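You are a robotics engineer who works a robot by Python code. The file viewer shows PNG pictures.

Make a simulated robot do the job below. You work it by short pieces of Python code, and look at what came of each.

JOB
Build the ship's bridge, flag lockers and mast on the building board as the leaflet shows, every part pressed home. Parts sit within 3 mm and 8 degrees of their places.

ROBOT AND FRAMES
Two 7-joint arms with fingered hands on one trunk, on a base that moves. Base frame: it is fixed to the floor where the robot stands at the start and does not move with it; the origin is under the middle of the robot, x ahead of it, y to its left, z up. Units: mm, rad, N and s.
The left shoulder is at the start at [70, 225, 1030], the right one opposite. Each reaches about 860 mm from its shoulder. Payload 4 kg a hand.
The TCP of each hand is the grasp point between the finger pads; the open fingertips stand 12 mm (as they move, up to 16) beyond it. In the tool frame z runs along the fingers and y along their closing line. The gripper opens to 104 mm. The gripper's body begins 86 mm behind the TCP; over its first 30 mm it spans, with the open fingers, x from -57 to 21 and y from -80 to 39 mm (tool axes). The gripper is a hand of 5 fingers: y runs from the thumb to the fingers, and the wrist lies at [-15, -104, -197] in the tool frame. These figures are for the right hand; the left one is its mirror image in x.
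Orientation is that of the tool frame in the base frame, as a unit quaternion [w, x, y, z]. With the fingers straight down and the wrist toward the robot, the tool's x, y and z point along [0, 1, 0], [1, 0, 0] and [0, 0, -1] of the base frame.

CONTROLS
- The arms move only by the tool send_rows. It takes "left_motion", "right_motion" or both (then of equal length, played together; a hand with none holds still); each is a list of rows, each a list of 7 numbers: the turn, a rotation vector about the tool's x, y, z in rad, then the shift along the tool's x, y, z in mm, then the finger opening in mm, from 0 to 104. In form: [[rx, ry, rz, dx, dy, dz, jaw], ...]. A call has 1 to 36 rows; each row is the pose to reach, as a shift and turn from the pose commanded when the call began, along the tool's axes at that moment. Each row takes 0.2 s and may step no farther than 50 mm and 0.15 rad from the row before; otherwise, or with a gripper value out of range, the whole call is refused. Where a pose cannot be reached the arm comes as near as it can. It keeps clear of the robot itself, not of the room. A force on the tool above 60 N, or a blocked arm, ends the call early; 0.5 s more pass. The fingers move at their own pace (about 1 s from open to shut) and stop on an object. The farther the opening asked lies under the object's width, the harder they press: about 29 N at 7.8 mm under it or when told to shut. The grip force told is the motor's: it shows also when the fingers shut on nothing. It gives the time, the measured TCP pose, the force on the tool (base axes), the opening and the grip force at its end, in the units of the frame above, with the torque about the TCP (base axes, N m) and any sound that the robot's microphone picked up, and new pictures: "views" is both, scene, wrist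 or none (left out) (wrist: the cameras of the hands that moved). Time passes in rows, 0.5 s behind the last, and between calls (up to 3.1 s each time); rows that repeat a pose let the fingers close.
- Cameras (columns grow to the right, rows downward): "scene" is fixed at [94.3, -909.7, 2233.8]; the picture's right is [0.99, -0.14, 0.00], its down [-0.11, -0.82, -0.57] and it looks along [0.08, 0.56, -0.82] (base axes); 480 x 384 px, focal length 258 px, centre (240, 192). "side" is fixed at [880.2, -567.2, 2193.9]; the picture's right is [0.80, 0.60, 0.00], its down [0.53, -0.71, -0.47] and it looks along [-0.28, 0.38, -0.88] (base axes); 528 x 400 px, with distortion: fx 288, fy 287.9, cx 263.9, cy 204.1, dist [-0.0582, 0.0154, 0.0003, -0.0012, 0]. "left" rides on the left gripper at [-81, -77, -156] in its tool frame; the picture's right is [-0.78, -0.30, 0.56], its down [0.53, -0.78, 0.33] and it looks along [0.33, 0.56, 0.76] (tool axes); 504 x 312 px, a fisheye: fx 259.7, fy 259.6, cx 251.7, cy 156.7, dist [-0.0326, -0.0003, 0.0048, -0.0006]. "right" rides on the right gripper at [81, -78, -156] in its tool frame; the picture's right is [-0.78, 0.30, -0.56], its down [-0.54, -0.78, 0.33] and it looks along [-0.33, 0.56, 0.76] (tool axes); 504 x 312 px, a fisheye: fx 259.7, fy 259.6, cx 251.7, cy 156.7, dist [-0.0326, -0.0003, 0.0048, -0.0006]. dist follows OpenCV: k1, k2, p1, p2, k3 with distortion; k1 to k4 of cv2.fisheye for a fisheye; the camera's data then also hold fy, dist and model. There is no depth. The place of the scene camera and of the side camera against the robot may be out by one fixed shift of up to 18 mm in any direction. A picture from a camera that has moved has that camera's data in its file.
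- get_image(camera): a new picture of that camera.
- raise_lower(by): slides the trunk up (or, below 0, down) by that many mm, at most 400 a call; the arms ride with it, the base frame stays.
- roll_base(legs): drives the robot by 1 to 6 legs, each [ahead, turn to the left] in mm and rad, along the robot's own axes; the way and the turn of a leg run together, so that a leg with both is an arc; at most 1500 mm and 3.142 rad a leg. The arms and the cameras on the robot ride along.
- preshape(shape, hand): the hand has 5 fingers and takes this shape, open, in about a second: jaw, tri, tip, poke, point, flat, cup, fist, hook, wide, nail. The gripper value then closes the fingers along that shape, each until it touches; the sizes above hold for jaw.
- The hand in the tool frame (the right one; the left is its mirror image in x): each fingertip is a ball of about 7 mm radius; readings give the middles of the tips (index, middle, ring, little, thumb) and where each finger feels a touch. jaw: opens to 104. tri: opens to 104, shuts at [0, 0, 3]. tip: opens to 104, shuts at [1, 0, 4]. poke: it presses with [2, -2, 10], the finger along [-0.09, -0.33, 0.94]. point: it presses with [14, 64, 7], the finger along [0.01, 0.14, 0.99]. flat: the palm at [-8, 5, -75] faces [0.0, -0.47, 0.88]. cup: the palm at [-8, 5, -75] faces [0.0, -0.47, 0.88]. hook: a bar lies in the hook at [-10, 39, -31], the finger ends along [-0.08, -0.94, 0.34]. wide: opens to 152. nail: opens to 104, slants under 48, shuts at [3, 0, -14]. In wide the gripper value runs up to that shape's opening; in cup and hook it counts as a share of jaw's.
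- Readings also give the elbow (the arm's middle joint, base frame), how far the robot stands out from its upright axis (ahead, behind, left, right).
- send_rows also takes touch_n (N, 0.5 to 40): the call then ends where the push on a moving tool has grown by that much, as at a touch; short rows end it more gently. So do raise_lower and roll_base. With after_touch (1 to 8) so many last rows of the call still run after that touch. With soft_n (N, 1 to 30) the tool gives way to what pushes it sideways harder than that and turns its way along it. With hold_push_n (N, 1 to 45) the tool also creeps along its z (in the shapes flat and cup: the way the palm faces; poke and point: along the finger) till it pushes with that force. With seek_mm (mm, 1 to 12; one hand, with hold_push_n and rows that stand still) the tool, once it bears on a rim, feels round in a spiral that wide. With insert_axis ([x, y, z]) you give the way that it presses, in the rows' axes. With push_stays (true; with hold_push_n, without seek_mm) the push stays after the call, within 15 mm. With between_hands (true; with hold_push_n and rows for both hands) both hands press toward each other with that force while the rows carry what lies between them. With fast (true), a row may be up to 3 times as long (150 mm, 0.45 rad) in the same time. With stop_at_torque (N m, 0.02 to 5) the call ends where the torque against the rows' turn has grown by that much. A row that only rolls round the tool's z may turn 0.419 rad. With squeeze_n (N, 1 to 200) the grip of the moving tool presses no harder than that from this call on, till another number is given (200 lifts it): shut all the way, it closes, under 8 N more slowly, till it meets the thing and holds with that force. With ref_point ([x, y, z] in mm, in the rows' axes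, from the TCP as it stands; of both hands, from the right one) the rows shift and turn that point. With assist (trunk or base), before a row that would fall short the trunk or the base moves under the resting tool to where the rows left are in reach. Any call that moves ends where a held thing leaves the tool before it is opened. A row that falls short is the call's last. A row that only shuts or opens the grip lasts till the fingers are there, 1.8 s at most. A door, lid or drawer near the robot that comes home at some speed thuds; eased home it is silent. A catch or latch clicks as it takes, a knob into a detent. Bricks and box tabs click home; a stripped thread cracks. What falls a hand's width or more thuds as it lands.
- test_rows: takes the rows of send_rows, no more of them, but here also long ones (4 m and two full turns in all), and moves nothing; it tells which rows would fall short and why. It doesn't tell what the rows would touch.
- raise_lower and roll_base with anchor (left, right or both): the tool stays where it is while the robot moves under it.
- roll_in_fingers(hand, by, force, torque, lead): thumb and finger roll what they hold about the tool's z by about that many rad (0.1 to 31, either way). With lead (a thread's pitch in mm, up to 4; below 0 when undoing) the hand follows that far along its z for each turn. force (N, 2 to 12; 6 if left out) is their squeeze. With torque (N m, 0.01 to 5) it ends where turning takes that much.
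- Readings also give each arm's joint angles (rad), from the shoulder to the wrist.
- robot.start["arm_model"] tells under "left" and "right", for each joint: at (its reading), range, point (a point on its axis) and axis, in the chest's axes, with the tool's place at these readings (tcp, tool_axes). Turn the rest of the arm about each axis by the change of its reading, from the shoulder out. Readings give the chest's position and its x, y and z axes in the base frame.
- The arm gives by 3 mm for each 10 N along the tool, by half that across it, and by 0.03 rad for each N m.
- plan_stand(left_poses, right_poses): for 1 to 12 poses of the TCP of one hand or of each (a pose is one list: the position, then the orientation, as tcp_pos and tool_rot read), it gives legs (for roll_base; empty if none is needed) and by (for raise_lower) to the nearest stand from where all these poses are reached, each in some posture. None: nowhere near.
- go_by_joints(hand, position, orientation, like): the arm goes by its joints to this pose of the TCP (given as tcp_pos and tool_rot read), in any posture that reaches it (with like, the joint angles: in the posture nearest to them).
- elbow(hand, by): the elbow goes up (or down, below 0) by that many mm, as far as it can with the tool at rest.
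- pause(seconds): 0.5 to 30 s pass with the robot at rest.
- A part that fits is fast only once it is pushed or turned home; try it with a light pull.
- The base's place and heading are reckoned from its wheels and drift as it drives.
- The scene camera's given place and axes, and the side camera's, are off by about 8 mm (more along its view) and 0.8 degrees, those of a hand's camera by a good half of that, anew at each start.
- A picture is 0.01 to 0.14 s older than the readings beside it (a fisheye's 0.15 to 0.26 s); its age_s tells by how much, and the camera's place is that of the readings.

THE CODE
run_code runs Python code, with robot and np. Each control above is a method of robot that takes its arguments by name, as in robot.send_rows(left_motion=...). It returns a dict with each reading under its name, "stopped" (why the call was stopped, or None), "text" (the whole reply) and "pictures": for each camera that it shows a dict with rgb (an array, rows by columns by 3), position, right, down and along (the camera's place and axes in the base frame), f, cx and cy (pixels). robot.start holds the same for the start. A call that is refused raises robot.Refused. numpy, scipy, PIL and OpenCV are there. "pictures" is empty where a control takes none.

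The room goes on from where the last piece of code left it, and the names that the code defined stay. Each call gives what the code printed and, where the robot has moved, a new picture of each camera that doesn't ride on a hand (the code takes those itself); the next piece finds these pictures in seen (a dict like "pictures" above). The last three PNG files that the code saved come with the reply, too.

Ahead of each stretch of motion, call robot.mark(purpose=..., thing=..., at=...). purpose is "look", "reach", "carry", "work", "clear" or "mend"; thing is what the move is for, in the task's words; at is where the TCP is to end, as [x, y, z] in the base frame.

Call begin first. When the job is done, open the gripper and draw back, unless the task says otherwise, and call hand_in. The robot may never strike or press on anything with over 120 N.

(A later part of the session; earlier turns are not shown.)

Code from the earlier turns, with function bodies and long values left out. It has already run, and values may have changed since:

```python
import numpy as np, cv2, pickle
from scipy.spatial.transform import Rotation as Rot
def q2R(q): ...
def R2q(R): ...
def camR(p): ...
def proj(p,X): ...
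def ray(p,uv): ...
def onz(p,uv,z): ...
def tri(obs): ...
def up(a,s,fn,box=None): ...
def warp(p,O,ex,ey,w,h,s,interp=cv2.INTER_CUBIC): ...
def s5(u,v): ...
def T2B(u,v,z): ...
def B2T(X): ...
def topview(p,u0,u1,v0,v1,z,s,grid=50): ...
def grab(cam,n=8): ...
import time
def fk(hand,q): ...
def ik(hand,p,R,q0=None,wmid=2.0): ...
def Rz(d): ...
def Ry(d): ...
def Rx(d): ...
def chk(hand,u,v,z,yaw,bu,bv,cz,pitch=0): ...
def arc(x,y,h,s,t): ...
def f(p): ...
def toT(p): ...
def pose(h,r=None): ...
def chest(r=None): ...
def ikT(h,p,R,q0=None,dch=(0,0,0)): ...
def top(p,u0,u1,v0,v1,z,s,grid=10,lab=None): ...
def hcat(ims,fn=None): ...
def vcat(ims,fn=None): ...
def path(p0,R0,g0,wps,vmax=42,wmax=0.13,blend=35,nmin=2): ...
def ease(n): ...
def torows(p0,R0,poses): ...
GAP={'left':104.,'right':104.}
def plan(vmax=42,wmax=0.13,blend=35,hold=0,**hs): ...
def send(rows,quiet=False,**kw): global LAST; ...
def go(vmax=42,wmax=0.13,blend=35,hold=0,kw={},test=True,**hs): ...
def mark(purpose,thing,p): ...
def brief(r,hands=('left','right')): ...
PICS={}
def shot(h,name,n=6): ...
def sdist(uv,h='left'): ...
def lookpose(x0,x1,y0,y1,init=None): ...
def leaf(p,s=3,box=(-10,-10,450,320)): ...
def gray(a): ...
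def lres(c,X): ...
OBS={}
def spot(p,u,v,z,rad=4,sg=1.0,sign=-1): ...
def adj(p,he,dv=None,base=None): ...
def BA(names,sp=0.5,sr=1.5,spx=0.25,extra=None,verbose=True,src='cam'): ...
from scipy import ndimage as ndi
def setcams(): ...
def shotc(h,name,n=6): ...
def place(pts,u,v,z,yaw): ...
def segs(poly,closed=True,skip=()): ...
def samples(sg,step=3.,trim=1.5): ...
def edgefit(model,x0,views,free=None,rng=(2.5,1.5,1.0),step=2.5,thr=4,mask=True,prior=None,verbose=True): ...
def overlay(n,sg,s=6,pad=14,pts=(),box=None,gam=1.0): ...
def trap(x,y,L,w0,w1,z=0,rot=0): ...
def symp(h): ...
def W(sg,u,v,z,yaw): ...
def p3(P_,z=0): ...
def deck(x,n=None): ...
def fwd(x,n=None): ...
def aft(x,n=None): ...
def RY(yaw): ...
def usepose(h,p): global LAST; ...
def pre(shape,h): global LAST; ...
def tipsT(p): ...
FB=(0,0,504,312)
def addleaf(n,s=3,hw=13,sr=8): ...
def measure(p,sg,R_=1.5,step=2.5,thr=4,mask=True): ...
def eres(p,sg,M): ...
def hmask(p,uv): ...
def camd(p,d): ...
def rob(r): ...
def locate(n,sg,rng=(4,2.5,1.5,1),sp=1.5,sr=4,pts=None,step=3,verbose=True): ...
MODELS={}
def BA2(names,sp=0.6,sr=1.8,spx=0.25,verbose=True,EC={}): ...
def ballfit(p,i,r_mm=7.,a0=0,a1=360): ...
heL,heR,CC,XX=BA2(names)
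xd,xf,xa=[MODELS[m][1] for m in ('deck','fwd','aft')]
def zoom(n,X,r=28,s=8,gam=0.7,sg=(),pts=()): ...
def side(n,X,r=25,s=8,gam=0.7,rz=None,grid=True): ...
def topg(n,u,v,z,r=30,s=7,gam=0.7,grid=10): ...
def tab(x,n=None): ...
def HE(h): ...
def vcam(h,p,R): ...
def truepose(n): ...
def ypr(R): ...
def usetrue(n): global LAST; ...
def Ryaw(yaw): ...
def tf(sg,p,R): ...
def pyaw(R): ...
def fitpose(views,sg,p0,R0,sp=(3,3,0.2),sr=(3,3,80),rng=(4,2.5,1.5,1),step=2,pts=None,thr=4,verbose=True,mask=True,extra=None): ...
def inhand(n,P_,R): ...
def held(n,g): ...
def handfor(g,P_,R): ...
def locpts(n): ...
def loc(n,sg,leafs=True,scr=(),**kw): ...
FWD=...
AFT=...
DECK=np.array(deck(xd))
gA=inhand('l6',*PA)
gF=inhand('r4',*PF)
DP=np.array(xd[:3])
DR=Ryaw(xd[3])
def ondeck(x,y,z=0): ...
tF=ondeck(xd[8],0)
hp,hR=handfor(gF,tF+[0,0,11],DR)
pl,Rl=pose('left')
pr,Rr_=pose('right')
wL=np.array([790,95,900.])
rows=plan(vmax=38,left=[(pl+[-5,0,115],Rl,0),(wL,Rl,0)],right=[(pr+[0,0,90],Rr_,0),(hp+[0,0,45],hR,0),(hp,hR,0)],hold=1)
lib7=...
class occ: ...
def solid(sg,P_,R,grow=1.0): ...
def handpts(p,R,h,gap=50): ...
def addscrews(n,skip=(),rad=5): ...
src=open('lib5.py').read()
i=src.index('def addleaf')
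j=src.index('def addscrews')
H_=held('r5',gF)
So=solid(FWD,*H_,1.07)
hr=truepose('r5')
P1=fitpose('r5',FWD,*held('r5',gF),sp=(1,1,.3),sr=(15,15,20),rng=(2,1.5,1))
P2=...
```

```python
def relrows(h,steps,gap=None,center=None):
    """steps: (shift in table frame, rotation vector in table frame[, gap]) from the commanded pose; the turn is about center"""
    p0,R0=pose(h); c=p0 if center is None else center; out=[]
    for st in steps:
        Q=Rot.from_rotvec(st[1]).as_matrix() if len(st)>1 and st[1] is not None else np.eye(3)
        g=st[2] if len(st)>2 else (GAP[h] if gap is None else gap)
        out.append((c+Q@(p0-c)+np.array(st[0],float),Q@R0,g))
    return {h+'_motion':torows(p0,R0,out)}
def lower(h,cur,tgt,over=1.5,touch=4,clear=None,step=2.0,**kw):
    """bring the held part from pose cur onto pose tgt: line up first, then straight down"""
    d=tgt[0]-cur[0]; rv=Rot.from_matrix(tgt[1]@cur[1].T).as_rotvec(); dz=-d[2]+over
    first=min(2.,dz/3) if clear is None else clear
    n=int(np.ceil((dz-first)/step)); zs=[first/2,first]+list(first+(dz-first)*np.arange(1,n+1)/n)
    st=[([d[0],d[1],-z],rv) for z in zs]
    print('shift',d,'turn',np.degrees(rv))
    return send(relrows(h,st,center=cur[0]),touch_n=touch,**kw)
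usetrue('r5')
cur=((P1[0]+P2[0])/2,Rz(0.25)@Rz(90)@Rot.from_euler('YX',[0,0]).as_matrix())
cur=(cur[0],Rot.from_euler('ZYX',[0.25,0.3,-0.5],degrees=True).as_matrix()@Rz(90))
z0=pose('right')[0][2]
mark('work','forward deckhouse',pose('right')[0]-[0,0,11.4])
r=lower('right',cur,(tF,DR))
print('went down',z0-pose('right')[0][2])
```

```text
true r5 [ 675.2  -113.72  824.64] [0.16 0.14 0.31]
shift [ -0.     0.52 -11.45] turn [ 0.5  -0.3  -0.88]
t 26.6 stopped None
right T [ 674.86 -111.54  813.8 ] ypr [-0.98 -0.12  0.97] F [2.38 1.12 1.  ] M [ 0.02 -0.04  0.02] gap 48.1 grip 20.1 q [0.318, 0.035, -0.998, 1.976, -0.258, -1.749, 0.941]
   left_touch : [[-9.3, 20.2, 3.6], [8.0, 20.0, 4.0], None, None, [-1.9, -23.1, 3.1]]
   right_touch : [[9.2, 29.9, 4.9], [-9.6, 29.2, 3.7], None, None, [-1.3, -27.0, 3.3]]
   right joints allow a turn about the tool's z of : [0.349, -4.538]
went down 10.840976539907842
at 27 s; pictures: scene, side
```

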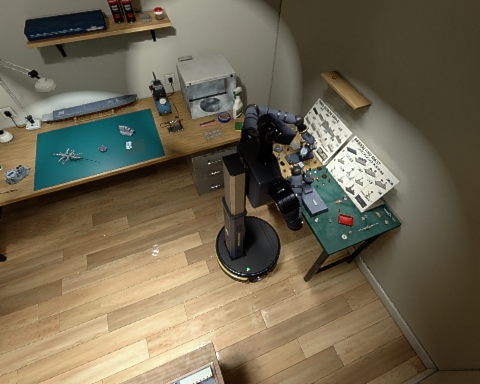

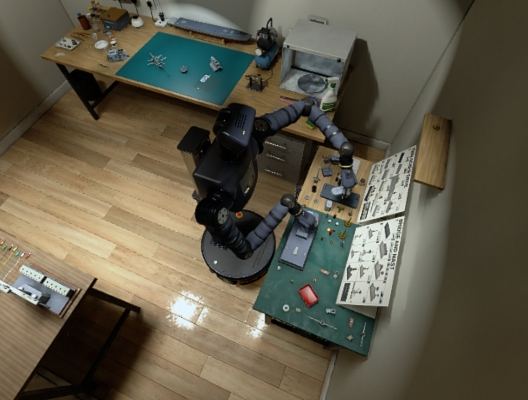

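```python
def check(n,n2,SG,g,statics,hold2=None,tgt=None,sp=(1,1,.5),show=True,grow=1.07,s=(3.3,5)):
    h=PICS[n]['hand']; So=solid(SG,*held(n,g),grow)
    with occ(n,So): loc(n,statics)
    P_=fitpose(n,SG,*held(n,g),sp=sp,sr=(15,15,25),rng=(2.5,1.5,1))
    if n2:
        hp_=handpts(*truepose(n),h)
        with occ(n2,So,*hp_,*([hold2] if hold2 is not None else [])): loc(n2,statics)
        with occ(n2,*hp_): P_=fitpose([n,n2],SG,*P_,sp=(2,2,2),sr=(20,20,20),rng=(2,1.5,1))
    if tgt: print('off target',P_[0]-tgt[0],np.degrees(Rot.from_matrix(P_[1]@tgt[1].T).as_rotvec()))
    if show: hcat([overlay(m,tf(SG,*P_),k,pad=25,gam=.7) for m,k in zip([n,n2],s) if m],'a.png')
    return P_
shotc('right','r6'); shotc('left','l8')
P_=check('r6','l8',FWD,gF,DECK,solid(AFT,*held('l8',gA),1.1),(tF,DR))
def press(h,N,n=5,**kw):
    z0=pose(h)[0]
    r=send({h+'_motion':[[0,0,0,0,0,0,GAP[h]]]*n},hold_push_n=N,**kw); print('moved',pose(h)[0]-z0); return r
r=press('right',18); print(r['text'][:300])
shotc('right','r7'); shotc('left','l9')
P_=check('r7','l9',FWD,gF,DECK,solid(AFT,*held('l9',gA),1.1),(tF,DR))
```

```text
loc r6 leaf 25 screws 5 edges 148 0.11 shift [-1.44 -2.    1.77] [0.44 1.59 0.69] tcp true [ 674.23 -113.37  814.31] read [ 674.86 -111.54  813.8 ] [ 675.87 -111.5   812.7 ]
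pose [ 675.64 -112.88  794.44] ypr [-0.46  0.31  0.4 ] d [-0.2  -0.56 -0.14 -8.54  8.97 15.83] sd [0.23 0.16 0.24 4.52 4.7  2.58] [(156, 0.14)]
loc l8 leaf 15 screws 2 edges 64 0.16 shift [ 0.1  -1.22  0.64] [ 2.91  0.76 -0.57] tcp true [791.17  94.95 902.3 ] read [790.68  95.43 901.7 ] [791.22  95.75 901.79]
pose [ 676.06 -113.13  793.96] ypr [-0.67 -0.04 -0.03] d [ 0.42 -0.25 -0.48 -7.62 -5.88 -3.5 ] sd [0.17 0.12 0.17 2.89 4.28 1.88] [(151, 0.14), (64, 0.11)]
off target [-0.46 -0.06  0.86] [-0.03 -0.04 -0.04]
t 28.1 stopped None
right T [ 674.02 -111.21  811.6 ] ypr [-0.99 -0.55  1.16] F [ 2.11 -0.99 17.1 ] M [0.01 0.04 0.03] gap 48.9 grip 20.4 q [0.312, 0.038, -0.997, 1.969, -0.262, -1.731, 0.946]
   left_mean force : [-0.05, 0.09, -0.25]
   left_touch : [[-8.8, 20.2, 4.8], [10.3, 19.7, 3.9], None, None, [-1.6, -22.2, 2.7]]
   right_mean force : [2.63, -0.41, 13.45]
   right_touch : [[7.3, 28.9, 3.5], [-9.1, 30.4, 3.2], None, None, [-0.7, -27.1, 3.4]]
   right joints allow a turn about the tool's z of : [0.349, -4.538]
   heard : snap
moved [-0.84  0.33 -2.2 ]
time: 28.1
left_tcp_pos: [737.2, 300.6, 902.3]
left_tool_rot: [0.0, 0.904, 0.427, -0.002]
left_contact_force: [0.5, 0.2, -0.5]
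left_mean force: [-0.05, 0.09, -0.25]
left_moment: [0.01, 0.01, -0.02]
left_finger_gap: 35.6
left_grip_force: 19.9
left_shape: tri
left_fingertips: [[-8.5, 25.1, 3.8], [10.4
loc r7 leaf 24 screws 5 edges 144 0.1 shift [-1.44 -2.11  0.73] [ 0.15 -1.31  1.21] tcp true [ 674.5  -113.07  810.6 ] read [ 674.02 -111.21  811.6 ] [ 675.62 -111.08  809.79]
pose [ 676.34 -113.09  791.51] ypr [-0.66  0.25 -0.18] d [  0.09  -1.2    0.62 -25.05  15.08  13.27] sd [0.22 0.16 0.23 4.32 4.66 2.46] [(154, 0.12)]
loc l9 leaf 15 screws 2 edges 64 0.14 shift [-0.41 -1.78  0.49] [ 3.85  0.27 -0.12] tcp true [789.8   94.22 902.93] read [790.22  96.8  902.3 ] [790.26  95.37 902.53]
pose [ 676.26 -113.13  791.66] ypr [-0.68  0.3  -0.18] d [-0.08 -0.03  0.15 -0.1   0.87 -0.31] sd [0.16 0.11 0.16 2.74 4.12 1.78] [(156, 0.14), (63, 0.15)]
off target [-0.26 -0.06 -1.44] [-0.18  0.3  -0.04]
at 28 s; pictures: scene, side, a.png
```

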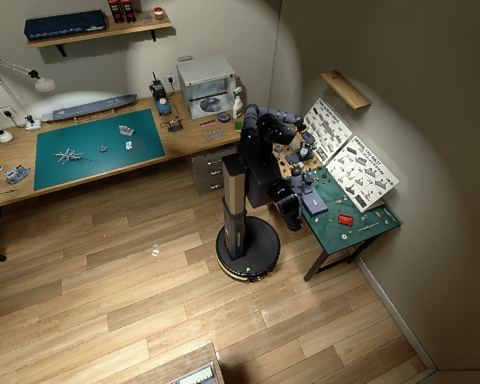

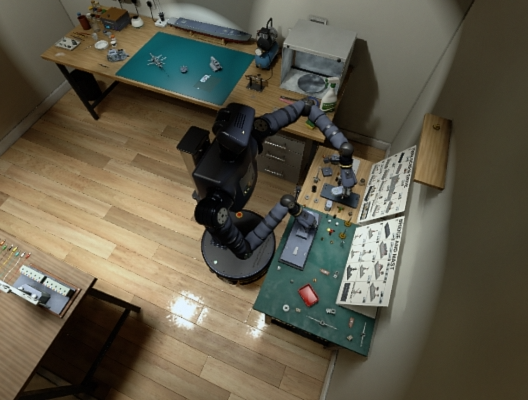

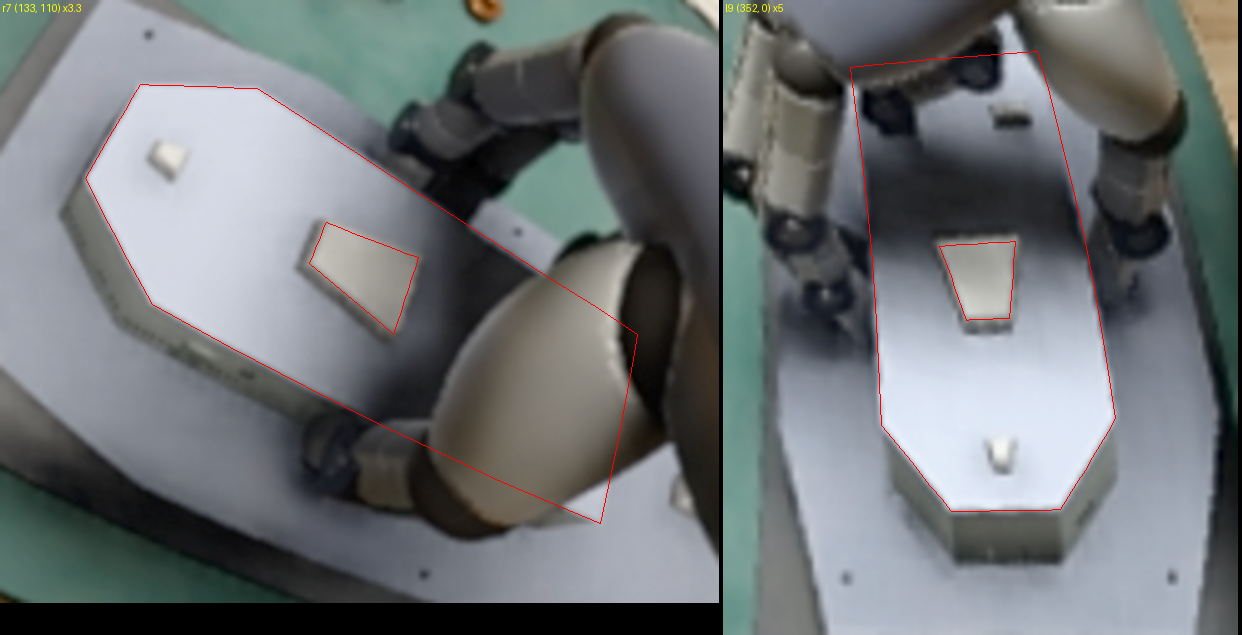

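```python
z0=pose('right')[0]
r=send(relrows('right',[([0,0,z],None) for z in (0.7,1.4,2,2,2)]))
print(pose('right')[0]-z0)
```

```text
t 29.2 stopped None
right T [ 673.87 -111.38  811.8 ] ypr [-0.66 -0.39  1.17] F [ 2.77  0.28 12.6 ] M [-0.04  0.04  0.08] gap 48.9 grip 20.5 q [0.311, 0.04, -0.997, 1.972, -0.26, -1.731, 0.942]
   left_mean force : [0.41, -0.34, -0.24]
   left_touch : [[-8.3, 20.0, 4.1], [10.0, 20.6, 3.7], None, None, [0.3, -22.7, 4.0]]
   right_mean force : [3.18, 1.67, 12.64]
   right_touch : [[8.1, 30.0, 4.4], [-8.6, 30.0, 4.9], None, None, [-1.2, -27.1, 3.5]]
   right joints allow a turn about the tool's z of : [0.349, -4.538]
[-0.15 -0.17  0.2 ]
at 29 s; pictures: scene, side
```

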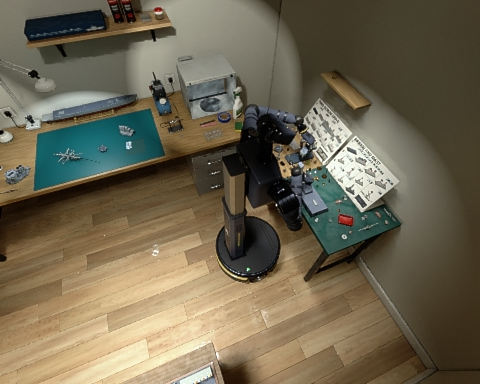

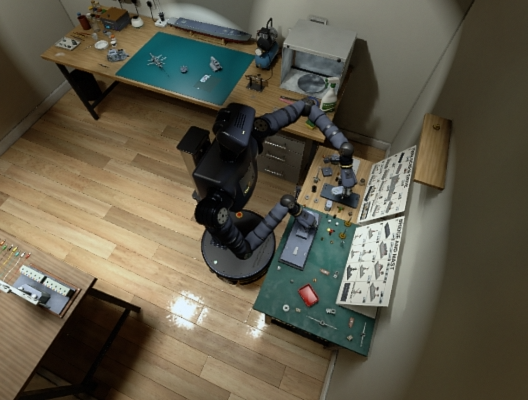

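```python
z0=pose('right')[0]
r=send(relrows('right',[([0,0,z],None) for z in (3,5.5,7,7,7)]))
print(pose('right')[0]-z0)
shotc('right','r8',4); P_=check('r8',None,FWD,gF,DECK,None,(tF,DR),show=False)
```

```text
t 30.3 stopped None
right T [ 675.01 -112.52  812.7 ] ypr [-0.82 -0.1   0.8 ] F [3.51 0.71 0.5 ] M [ 0.05 -0.01  0.07] gap 48.9 grip 19.9 q [0.314, 0.035, -0.995, 1.974, -0.258, -1.744, 0.935]
   left_mean force : [-0.09, 0.37, -0.32]
   left_touch : [[-9.4, 19.8, 4.2], [9.7, 20.6, 4.1], None, None, [-0.1, -22.0, 2.3]]
   right_mean force : [3.11, 1.81, -0.13]
   right_touch : [[8.7, 30.0, 4.2], [-8.8, 29.8, 3.9], None, None, [-0.5, -26.9, 3.3]]
   right joints allow a turn about the tool's z of : [0.349, -4.538]
[ 1.14 -1.14  0.9 ]
loc r8 leaf 24 screws 5 edges 146 0.11 shift [-1.32 -2.33  0.88] [0.15 1.17 4.14] tcp true [ 674.34 -113.22  811.59] read [ 675.01 -112.52  812.7 ] [ 675.52 -111.23  810.81]
pose [ 676.05 -112.88  791.8 ] ypr [-0.48  0.59  0.14] d [  0.1   -0.72  -0.06 -13.48  13.9   12.21] sd [0.23 0.16 0.24 4.46 4.73 2.6 ] [(155, 0.15)]
off target [-0.47  0.19 -1.3 ] [0.14 0.59 0.15]
at 30 s; pictures: scene, side
```

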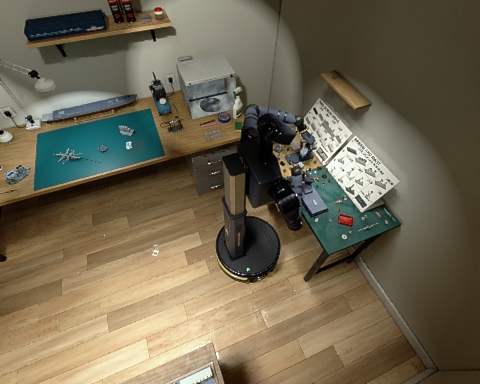

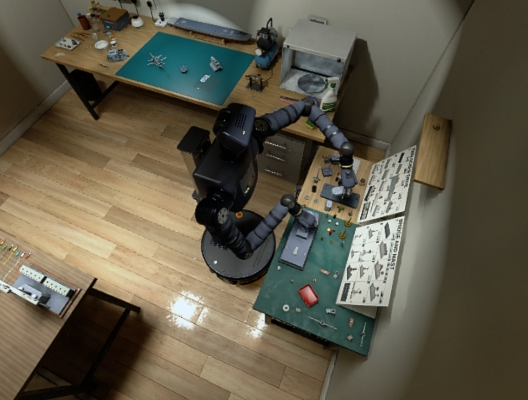

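```python
z0=pose('right')[0]
r=send(relrows('right',[([0,0,z],None) for z in (1.5,2.5,2.5)]))
print(pose('right')[0]-z0)
# boat model, from the pictures at hand
def boatpoly(L_,w,ws,x1,x2,w2): return symp([(L_/2,0.8),(x2,w2),(x1,w),(-L_/2,ws)])
def boat(x,n=None):
    u,v,z,yaw,L_,w,ws,x1,x2,w2,cx,cl,cw,ch=x
    return W(segs(p3(boatpoly(L_,w,ws,x1,x2,w2)),skip=(7,))+segs(trap(cx,0,cl,cw,cw,ch)),u,v,z,yaw)
xb=edgefit(boat,[844,-305,769,86,45,8.5,8.5,4,14,6,-6,8,7,5],['l5','l6','r1','r2','r3','l4','l7'],rng=(2,1.5,1,1),step=1.5)
hcat([zoom(n,xb[:3],28,7,sg=boat(xb)) for n in ['l6','l5','r1','r3']],'a.png')
```

```text
t 31.0 stopped None
right T [ 675.08 -112.64  812.8 ] ypr [-0.82 -0.1   0.8 ] F [ 3.47  1.34 -1.9 ] M [-0.01 -0.02  0.08] gap 48.4 grip 20.0 q [0.314, 0.035, -0.995, 1.976, -0.258, -1.745, 0.935]
   left_touch : [[-8.7, 19.7, 3.4], [9.1, 21.1, 3.8], None, None, [0.4, -21.9, 2.4]]
   right_touch : [[7.8, 29.9, 4.4], [-9.1, 29.8, 4.8], None, None, [-0.9, -27.4, 4.3]]
   right joints allow a turn about the tool's z of : [0.349, -4.538]
[ 0.07 -0.12  0.1 ]
fit [ 841.78 -304.6   770.45   84.92   45.92    8.23    8.04    6.22   16.91    5.36   -6.86   11.03    6.46    4.12] n [74, 79, 35, 41, 41, 59, 30] med [0.2, 0.15, 0.16, 0.24, 0.36, 0.17, 0.22]
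at 31 s; pictures: scene, side, a.png
```

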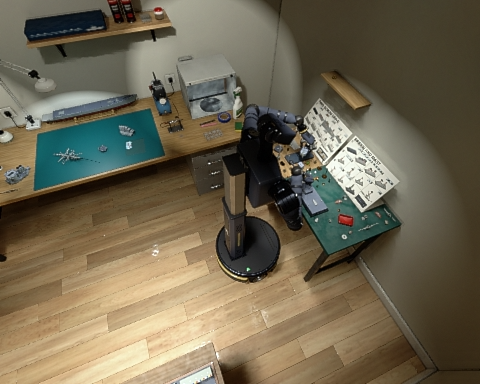

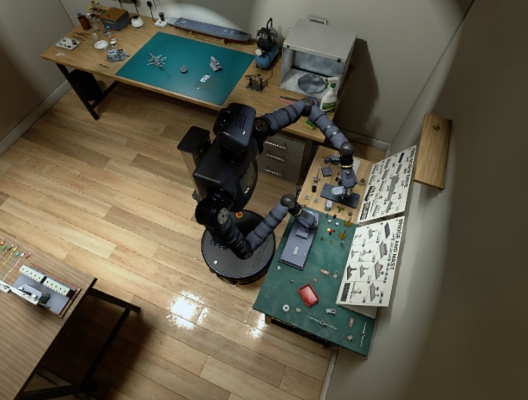

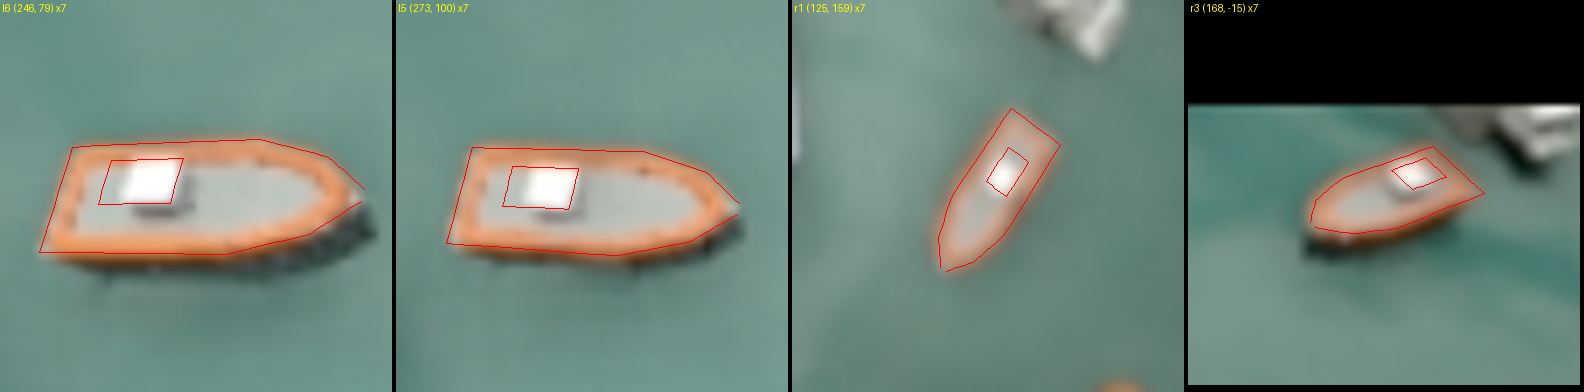

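```python
ZT=759.2
FWDp=(tF+[0,0,-1.4],DR); STAT=np.vstack([DECK[[0,1,2,3,4,5]+list(range(10,22))],tf(FWD,*FWDp)]); FWDsol=solid(FWD,*FWDp,1.05)
xb=edgefit(boat,np.r_[xb[:10],-5,7,6.5,5.5],['l5','l6','r1','r2','r3','l4','l7'],rng=(1.2,1,1),step=1.5)
usetrue('r8')
p0,R0=pose('right')
gB=place([[-3,0,0]],xb[0],xb[1],0,xb[3])[0]; hv=np.array([gB[0],gB[1],812])
print(ikT('right',hv,RY(xb[3])))
def release(h,g,wps,down=0,**kw):
    """open in place, then go on in the same call"""
    p0,R0=pose(h); GAP[h]=g
    rows=plan(**{h:wps},**kw); k=h+'_motion'
    rows[k]=[[0,0,0,0,0,down,g]]+rows[k]
    return rows
rows=release('right',72,[(p0+[0,0,55],R0,72),(hv+[-15,15,40],RY(xb[3]-8),50),(hv,RY(xb[3]),38)],hold=1)
print(len(rows['right_motion']),robot.test_rows(**rows)['text'])
mark('reach','boat',hv)
r=send(rows)
shotc('right','r9'); shotc('left','l10')
overlay('r9',list(STAT)+boat(xb),3,box=FB,gam=.7).save('r.png'); overlay('l10',list(STAT)+boat(xb),3,box=FB,gam=.7).save('l.png')
```

```text
fit [ 842.14 -304.64  770.47   84.95   45.17    8.21    8.06    6.48   18.08    5.12   -4.62    7.39    6.51    4.25] n [75, 79, 38, 42, 40, 58, 29] med [0.2, 0.16, 0.17, 0.27, 0.32, 0.22, 0.26]
true r8 [ 674.34 -113.22  811.59] [-0.66 -0.2   0.9 ]
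(array([ 0.98,  0.58, -1.07,  1.23,  1.63, -1.19, -1.08]), np.float64(0.0), np.float64(0.0), array([ 573.76, -549.48, 1029.13]))
16 every row is in reach
right fingertips at the last pose, as now bent (base frame): [[880.0, -40.0, 810.0], [897.0, -37.0, 810.0], [919.0, -72.0, 880.0], [931.0, -72.0, 885.0], [900.0, -103.0, 812.0]]
t 35.5 stopped None
right T [ 841.1  -304.07  813.7 ] ypr [84.2  0.   0. ] F [-0.2  -0.36  0.1 ] M [-0.02  0.03  0.02] gap 37.7 grip 0.0 q [0.81, 0.473, -0.717, 1.253, 1.365, -1.379, -1.072]
   left_touch : [[-8.0, 20.3, 3.6], [8.5, 20.3, 4.1], None, None, [-0.1, -23.4, 3.0]]
   right joints allow a turn about the tool's z of : [2.967, -1.396]
at 35 s; pictures: scene, side, r.png, l.png
```

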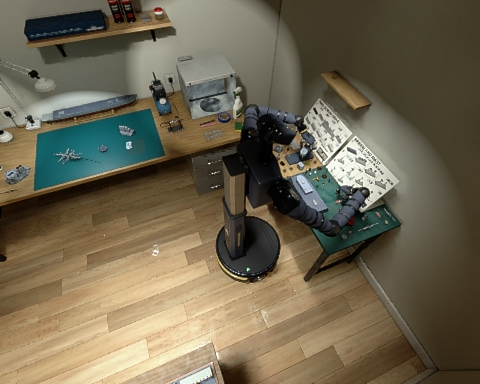

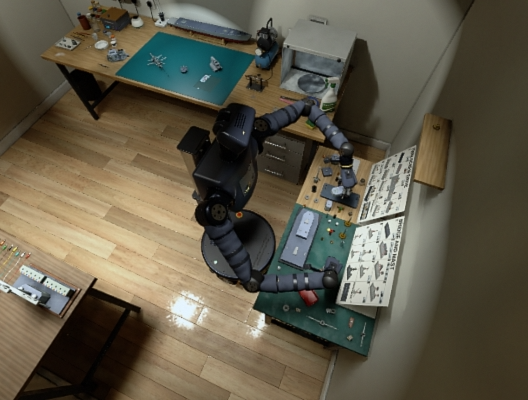

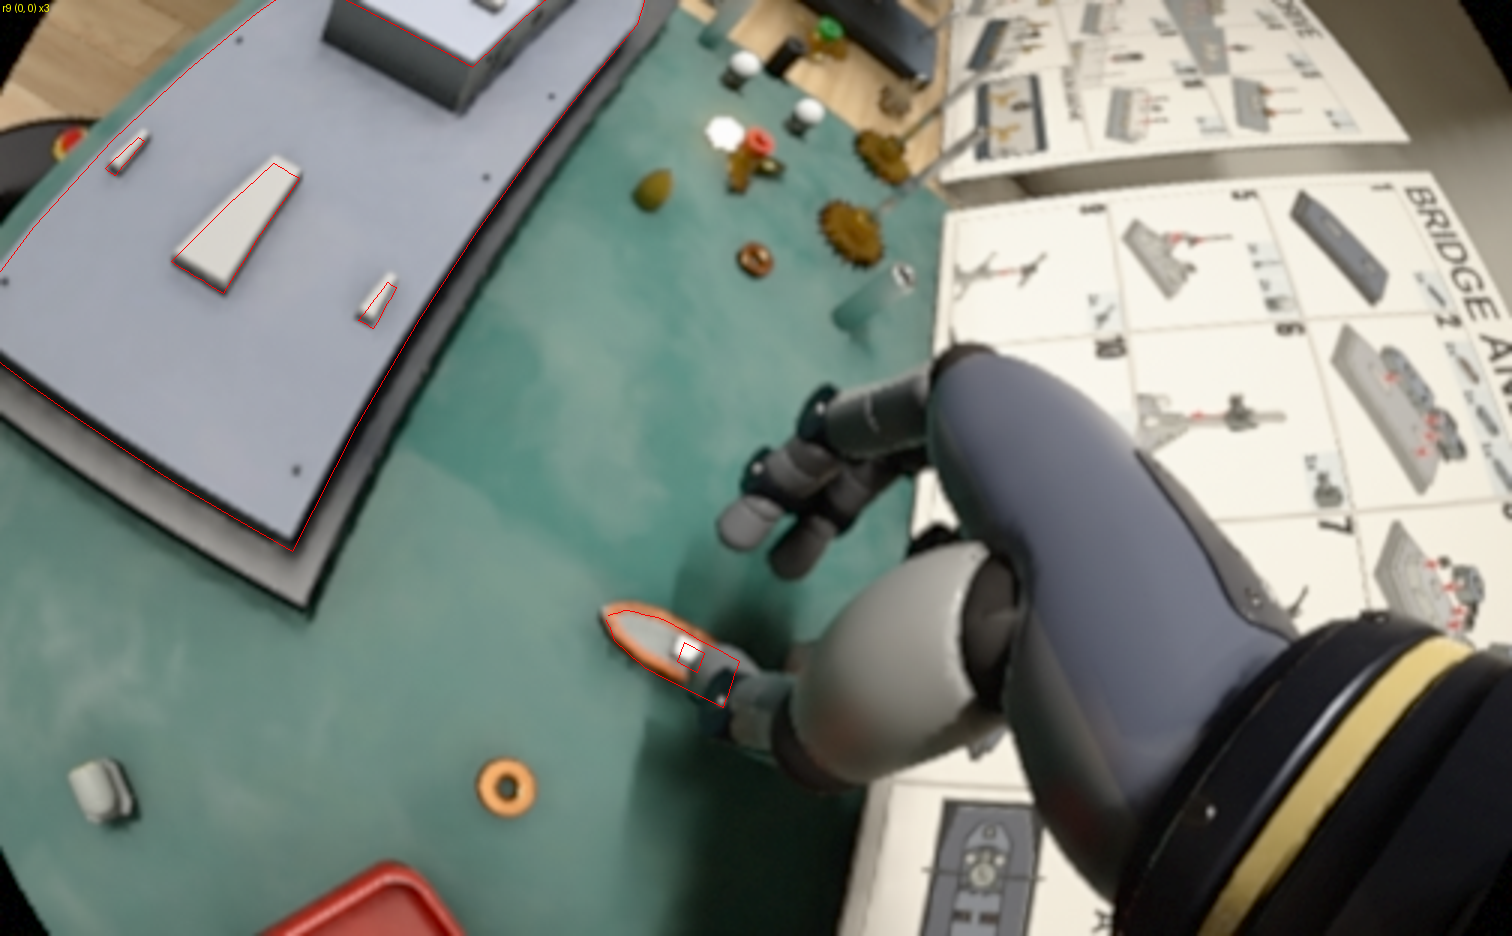

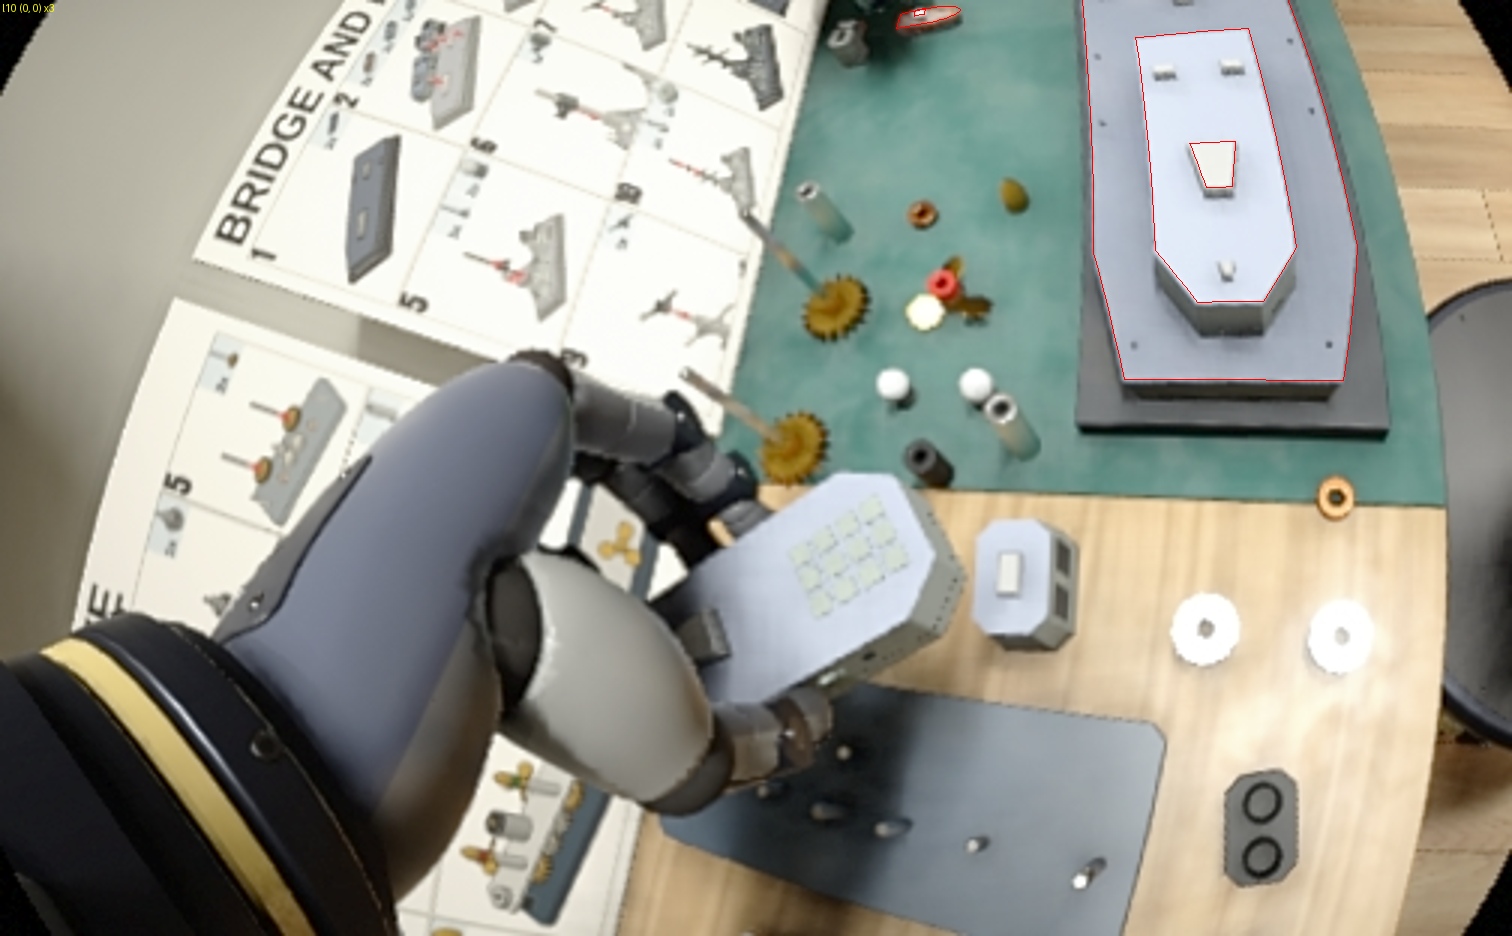

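```python
loc('r9',STAT)
with occ('l10',solid(AFT,*held('l10',gA),1.1),FWDsol*1.0): pass
with occ('l10',solid(AFT,*held('l10',gA),1.1)): loc('l10',STAT)
def fwd2(x,n=None): return W([tuple(s) for s in FWD[:6]],*x)
def deckb(x,n=None): return deck(x)
# keep the hiding for the joint fit
def sethide(n,*sets):
    o=occ(n,*sets); o.__enter__()
sethide('r5',solid(FWD,*P2,1.07)); sethide('l10',solid(AFT,*held('l10',gA),1.1),FWDsol); sethide('r9',FWDsol)
MODELS['deck'][2]=['l0','l1','r0','r1','r2','l5','r3','l6','r4','r5','r9','l10']
names=['l0','l1','l2','l3','l4','r0','r1','r2','l5','r3','l6','r4','r5','r9','l10']
old=(heL.copy(),heR.copy(),xd.copy(),dict(XX))
t=time.time(); res=BA2(names,sp=0.8,sr=2); print(time.time()-t)
```

```text
loc r9 leaf 11 screws 4 edges 218 0.09 shift [ 2.01 -2.78 -0.26] [1.81 2.31 2.02] tcp true [ 842.01 -304.65  813.29] read [ 841.1  -304.07  813.7 ] [ 840.51 -302.34  813.62]
loc l10 leaf 15 screws 6 edges 196 0.17 shift [-0.39 -0.72  1.57] [3.07 1.17 0.16] tcp true [791.51  95.11 902.5 ] read [790.55  96.09 902.7 ] [792.09  95.3  901.11]
cost 154.216262729169 HE L [-3.34 -2.35 -6.77  1.18 -6.04  6.51] +- [0.45 0.43 0.79 1.1  1.07 1.48]
HE R [ 1.76 -0.6  -5.27  3.28  0.86  3.83] +- [0.54 0.53 0.82 1.16 1.1  1.53] base [0.56 7.83 3.61]
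l0 [-0.51  0.45 -0.14 -0.44  0.08 -0.69] rms 0.12 20 [('deck', 143, 0.06), ('fwd', 7, 0.04), ('aft', 30, 0.15)]
l1 [ 0.06  0.65 -0.64  0.2  -1.48  0.62] rms 0.09 30 [('deck', 73, 0.08), ('aft', 32, 0.13)]
l2 [-0.89  0.18  0.26 -2.18  1.62 -3.04] rms 0.17 13 [('aft', 26, 0.12)]
l3 [ 0.73 -0.79  0.74  1.63 -1.28 -0.59] rms 0.07 24 []
l4 [ 0.46 -0.08 -0.89 -0.89  0.51 -0.42] rms 0.07 19 []
r0 [ 0.51 -0.43  0.37 -0.83  0.69 -0.25] rms 0.16 7 [('deck', 147, 0.14), ('fwd', 10, 0.14)]
r1 [ 0.5   0.91 -1.41 -0.51 -0.03  0.28] rms 0.09 35 [('deck', 116, 0.09), ('aft', 42, 0.23)]
r2 [-0.22 -0.16  0.92  1.26 -0.54 -0.75] rms 0.26 3 [('deck', 47, 0.08), ('fwd', 91, 0.09), ('aft', 20, 0.15)]
l5 [-0.04  0.21 -0.26  0.69  1.06  3.83] rms 0.08 19 [('deck', 121, 0.15), ('fwd', 11, 0.04), ('aft', 54, 0.12)]
r3 [ 0.15  0.67 -0.08  0.51  0.59 -1.28] rms 0.11 2 [('deck', 91, 0.07), ('fwd', 80, 0.1)]
l6 [-0.96 -0.78  0.77 -0.55 -1.08 -0.5 ] rms 0.06 17 [('deck', 131, 0.13)]
r4 [-0.19  0.5  -0.44  0.24  0.92 -0.02] rms 0.08 2 [('deck', 53, 0.07)]
r5 [-0.55 -0.21  0.93 -1.2   0.58  0.74] rms 0.08 30 [('deck', 117, 0.11)]
r9 [ 1.04 -1.18 -0.44  0.58  0.94  0.7 ] rms 0.2 15 [('deck', 147, 0.09)]
l10 [-0.08  0.06  0.3   0.85 -0.   -0.49] rms 0.08 21 [('deck', 75, 0.1)]
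tips [[-1.12  0.7 ]
 [-0.39 -0.64]
 [ 0.52 -0.44]
 [ 0.61 -0.58]]
deck [ 675.42 -174.31  793.39   -0.77  309.88   58.27   44.05   94.97   61.84   67.86   13.42   24.41  -87.69   42.16   10.01   18.49    5.66  -87.8    47.03
   14.44    2.6     4.79    4.32]
fwd [ 637.77 -481.35  783.73    8.95  148.6    28.1    12.54   51.2    14.04   23.6    10.52   19.64    4.87]
aft [ 841.86 -215.84  781.55  -54.7   103.45   21.07   11.28  -39.96   16.12   19.51    5.07   11.57    3.72]
9.275041341781616
at 35 s; pictures: none, as the robot has not moved
```

```python
heL,heR,CC2,XX=res; CC=CC2
for n in CC:
    for k in ['position','right','down','along']: PICS[n][k]=CC[n][k]
xd,xf,xa=[MODELS[m][1] for m in ('deck','fwd','aft')]
ZT=759.5; DP=np.array(xd[:3]); DR=Ryaw(xd[3]); DECK=np.array(deck(xd))
HF=24.2; HA=xa[2]-ZT
FWD=np.array(W(segs(p3(symp([(xf[4]/2,xf[6]),(xf[7],xf[5]),(-xf[4]/2,xf[5])]),HF))+segs(trap(xf[8],0,xf[9],xf[10],xf[11],HF+xf[12])),0,0,0,-90))
AFT=np.array(W(segs(p3(symp([(xa[4]/2,xa[5]),(xa[7],xa[5]),(-xa[4]/2,xa[6])]),HA))+segs(trap(xa[8],0,xa[9],xa[10],xa[11],HA+xa[12])),0,0,0,-90))
for n in ['l10','r9']: del PICS[n]['SD']
FWDp=fitpose(['l10','r9'],FWD,ondeck(xd[8],0),DR,sp=(1,1,1),sr=(2,2,10),rng=(1.5,1)); print(FWDp[0]-ondeck(xd[8],0))
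STAT=np.vstack([DECK[[0,1,2,3,4,5]+list(range(10,22))],tf(FWD,*FWDp)]); FWDsol=solid(FWD,*FWDp,1.05)
PA=fitpose('l6',AFT[:6],np.array([xa[0],xa[1],ZT]),Ryaw(xa[3])); gA=inhand('l6',*PA); print(gA[0])
xb=edgefit(boat,xb+np.r_[-.5,0,.3,-.1,np.zeros(10)],['l5','l6','r1','r2','r3','l4','l10','r9'],rng=(1.2,1,1),step=1.5)
usetrue('r9')
gB=place([[-3,0,0]],xb[0],xb[1],0,xb[3])[0]; gB[2]=ZT+11
p0,R0=pose('right'); Rg=RY(xb[3])
ps=[(gB+[0,0,z],Rg,g) for z,g in [(34,36),(22,34),(12,34),(7,34),(4,34),(2,34),(0,34),(-2,34),(-0.5,34)]]
mark('reach','boat',gB)
r=send({'right_motion':torows(p0,R0,ps)},touch_n=2,after_touch=1)
shotc('right','r10',4); loc('r10',STAT)
```

```text
pose [ 676.25 -112.34  793.27] ypr [-0.66  0.01 -0.01] d [ 0.    0.14 -0.12 -0.25  0.11  1.93] sd [0.08 0.15 0.13 1.66 1.94 1.64] [(146, 0.16), (28, 0.03)]
[ 0.    0.14 -0.12]
pose [ 841.   -214.28  759.51] ypr [-55.62  -0.02   0.01] d [ -0.86   1.56   0.01  -0.23  -0.32 -16.1 ] sd [0.16 0.15 0.19 2.8  2.93 4.42] [(61, 0.08)]
[ 1.15 -1.   16.86]
fit [ 841.56 -304.72  770.64   84.99   44.96    8.3     8.06    6.95   19.35    4.76   -4.42    7.44    6.43    4.17] n [74, 78, 37, 44, 40, 59, 29, 73] med [0.23, 0.13, 0.23, 0.18, 0.34, 0.22, 0.21, 0.23]
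true r9 [ 841.35 -303.37  813.15] [84.36 -0.05  0.13]
t 38.4 stopped stopped in row 9 (right hand): the force on the tool changed by as much as was asked; the commanded pose now lies on the row's line, as far along as the tool got
right T [ 846.94 -305.86  771.4 ] ypr [85.24  0.1   0.12] F [-0.04  0.22  0.6 ] M [0.   0.   0.04] gap 33.8 grip 0.1 q [0.794, 0.428, -0.728, 1.115, 1.358, -1.332, -1.196]
   left_touch : [[-9.0, 19.9, 2.6], [9.0, 21.2, 3.4], None, None, [0.0, -22.1, 3.0]]
   right_touch : [None, None, None, None, [4.1, -29.1, 12.3]]
   right joints allow a turn about the tool's z of : [3.84, -0.873]
   stopped in row 9 (right hand) : the force on the tool changed by as much as was asked; the commanded pose now lies on the row's line, as far along as the tool got
loc r10 leaf 13 screws 2 edges 150 0.09 shift [-0.4  -1.09  0.21] [-0.02  1.64 -0.39] tcp true [ 847.27 -305.66  771.5 ] read [ 846.94 -305.86  771.4 ] [ 847.91 -304.53  771.42]
at 38 s; pictures: scene, side
```

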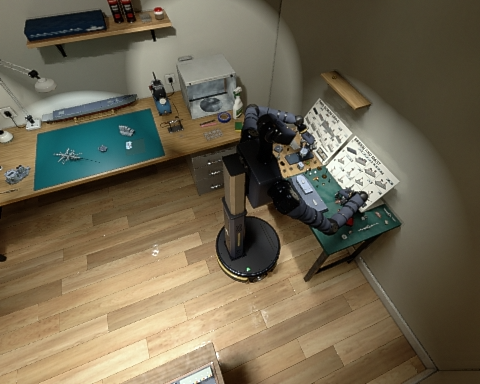

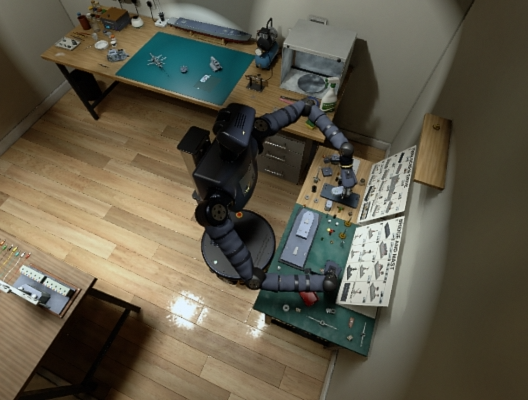

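```python
usetrue('r10')
r=send(relrows('right',[([-2.2,0.5,1.5],None,26),([-2.2,0.5,1.5],None,0),([-2.2,0.5,1.5],None,0)]),squeeze_n=15)
print(r['right_fingertips'])
shotc('right','r11'); loc('r11',STAT)
HB=xb[2]-ZT
BOAT=np.array(boat(np.r_[0,0,HB,-90,xb[4:]]))
PB=fitpose('r11',BOAT,np.array([xb[0],xb[1],ZT]),Ryaw(xb[3]),sr=(10,10,80),rng=(3,2,1.5,1),step=1.2); gBt=inhand('r11',*PB); print(gBt)
hcat([zoom('r11',PB[0],45,8,sg=tf(BOAT,*PB)),zoom('r11',PB[0],45,8)],'a.png')
```

```text
true r10 [ 847.27 -305.66  771.5 ] [85.29  0.07  0.15]
t 40.4 stopped None
right T [ 844.34 -305.88  775.9 ] ypr [85.24  0.    0.  ] F [ 0.2  -0.78  3.4 ] M [-0.01  0.02  0.  ] gap 13.7 grip 5.1 q [0.787, 0.436, -0.726, 1.141, 1.358, -1.335, -1.182]
   left_mean force : [0.11, -0.08, -0.26]
   left_touch : [[-9.2, 19.2, 4.0], [9.1, 21.1, 4.0], None, None, [0.2, -22.0, 3.0]]
   right_mean force : [-0.24, -0.15, 2.33]
   right_touch : [[7.8, 8.6, 6.2], [-9.4, 9.1, 5.9], None, None, [0.3, -6.5, 6.0]]
   right joints allow a turn about the tool's z of : [3.316, -0.873]
[[7.2, 14.5, 4.2], [-8.5, 14.6, 3.7], [-25.2, -5.7, -62.1], [-36.7, -7.1, -67.0], [-0.9, -10.3, 2.2]]
loc r11 leaf 13 screws 3 edges 164 0.09 shift [-0.51 -1.74  0.32] [-0.66  1.1  -1.73] tcp true [ 844.1  -305.27  775.06] read [ 844.34 -305.88  775.9 ] [ 844.66 -303.27  774.89]
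pose [ 841.13 -304.15  759.44] ypr [84.53  0.19  0.64] d [-0.43  0.57 -0.06 -2.31 11.41 -8.05] sd [0.2  0.19 0.2  9.74 8.   9.59] [(34, 0.13)]
(array([ 3.03,  0.87, 15.62]), array([[ 1.  ,  0.01, -0.01],
       [ 0.01, -1.  ,  0.  ],
       [-0.01, -0.  , -1.  ]]))
at 40 s; pictures: scene, side, a.png
```

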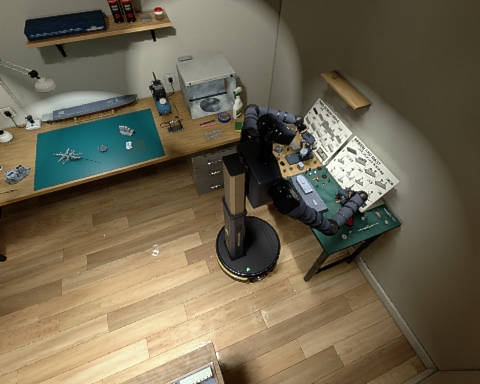

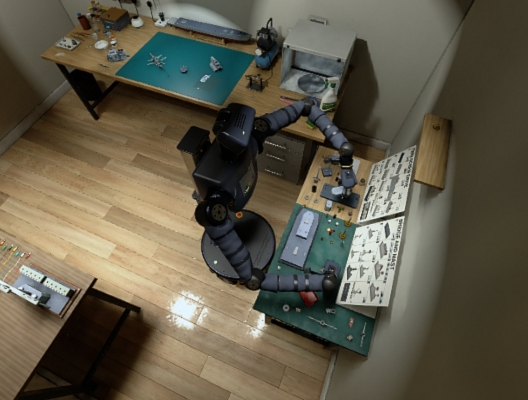

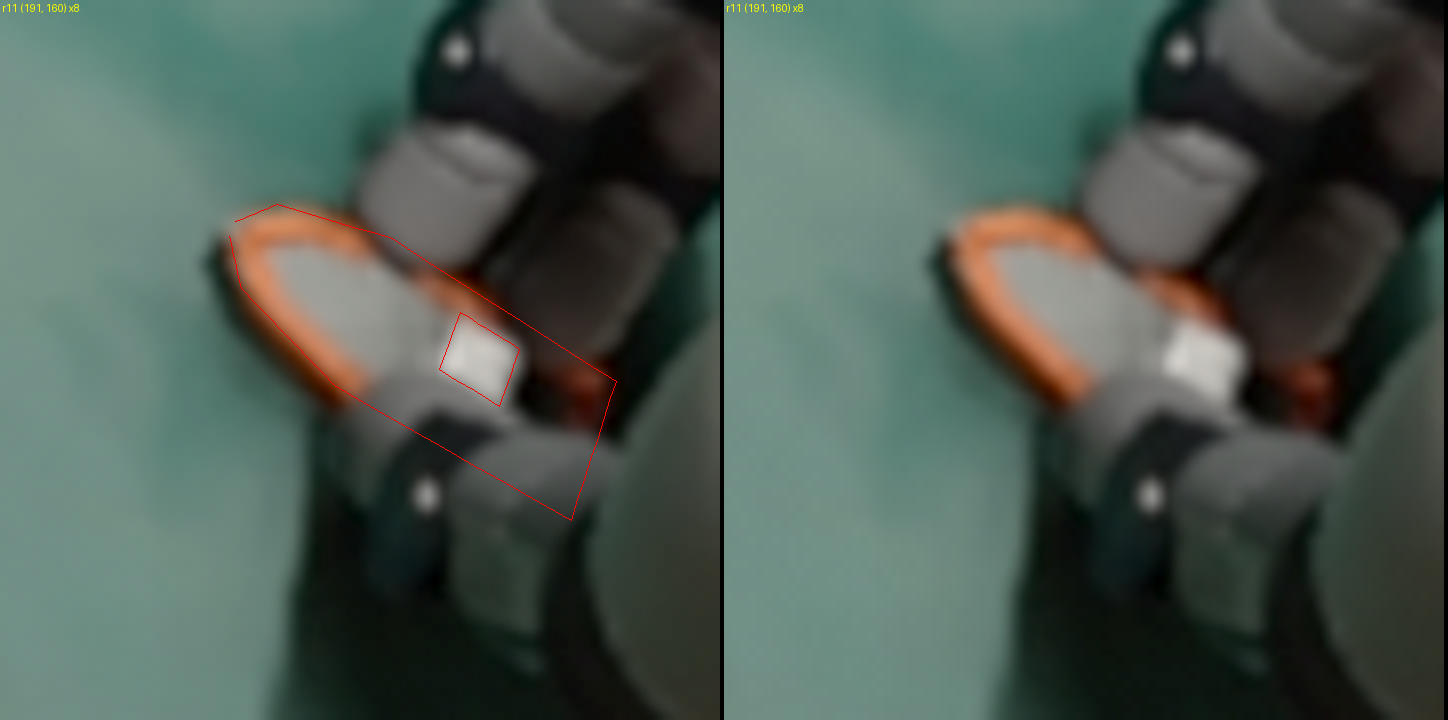

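```python
mark('mend','boat',pose('right')[0]-[0,0,4])
r=send({'right_motion':[[0,0,0,0,0,0,22],[0,0,0,0,0,2.5,22],[0,0,0,0,0,4.5,22],[0,0,0,0,0,4.5,22]]}); print(r['right_fingertips'])
```

```text
t 42.1 stopped None
right T [ 844.59 -305.32  772.4 ] ypr [85.24  0.    0.  ] F [-0.32 -0.43  4.4 ] M [-0.06  0.03  0.02] gap 22.5 grip 0.0 q [0.785, 0.433, -0.726, 1.133, 1.356, -1.33, -1.189]
   left_touch : [[-8.7, 19.8, 4.0], [8.2, 20.3, 4.2], None, None, [-0.5, -23.3, 3.4]]
   right_touch : [[8.5, 19.1, 12.3], None, None, None, [3.2, -22.2, 12.0]]
   right joints allow a turn about the tool's z of : [3.84, -0.873]
[[9.6, 18.5, 3.9], [-8.3, 18.1, 3.7], [-25.6, -6.8, -56.1], [-35.9, -7.6, -62.1], [0.0, -17.9, 2.9]]
at 42 s; pictures: scene, side
```

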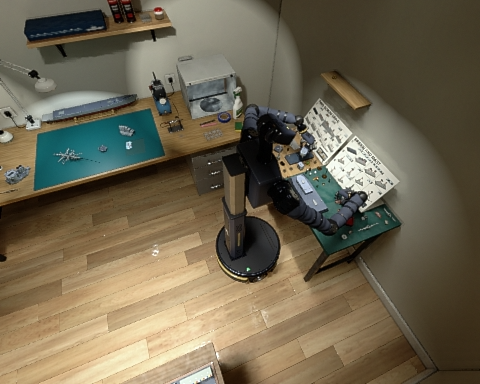

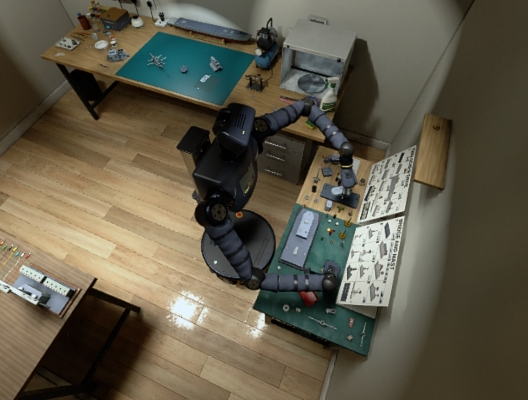

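```python
r=send({'right_motion':[[0,0,0,0,0,0,0]]*2},squeeze_n=15,hold_push_n=2)
print(r['right_fingertips'])
shotc('right','r12'); loc('r12',STAT)
PB=fitpose('r12',BOAT,*PB,sr=(10,10,80),rng=(3,2,1.5,1),step=1.2); gBt=inhand('r12',*PB); print(gBt)
hcat([zoom('r12',PB[0],45,8,sg=tf(BOAT,*PB)),zoom('r12',PB[0],45,8)],'a.png')
```

```text
t 43.0 stopped None
right T [ 844.86 -303.95  772.4 ] ypr [85.24  0.    0.  ] F [-1.44  0.81  3.6 ] M [-0.02  0.01 -0.03] gap 6.2 grip 14.0 q [0.785, 0.431, -0.728, 1.134, 1.354, -1.33, -1.185]
   left_mean force : [-0.24, -0.16, 0.12]
   left_touch : [[-8.3, 20.1, 4.7], [8.3, 19.5, 4.0], None, None, [-0.4, -21.7, 3.0]]
   right_mean force : [0.06, -0.65, 4.08]
   right_touch : [[7.7, 6.9, 6.6], [-8.9, 4.3, 3.9], None, None, [0.7, -14.5, 5.8]]
   right joints allow a turn about the tool's z of : [3.491, -0.873]
[[8.7, 10.2, 5.6], [-8.9, 10.2, 4.6], [-25.6, -6.8, -56.1], [-35.9, -7.6, -62.1], [0.0, -17.1, 3.5]]
loc r12 leaf 13 screws 2 edges 159 0.09 shift [-1.14 -1.62  0.8 ] [-2.06  1.42 -0.17] tcp true [ 844.09 -304.44  771.95] read [ 844.86 -303.95  772.4 ] [ 845.45 -302.47  771.42]
pose [ 841.55 -307.43  759.45] ypr [85.13  0.1   0.21] d [ 0.42 -3.28  0.01  0.88 -7.68 10.4 ] sd [ 0.19  0.21  0.2   9.79  8.09 11.25] [(38, 0.25)]
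(array([ 2.26, -3.17, 12.51]), array([[ 1.,  0., -0.],
       [ 0., -1.,  0.],
       [-0., -0., -1.]]))
at 43 s; pictures: scene, side, a.png
```

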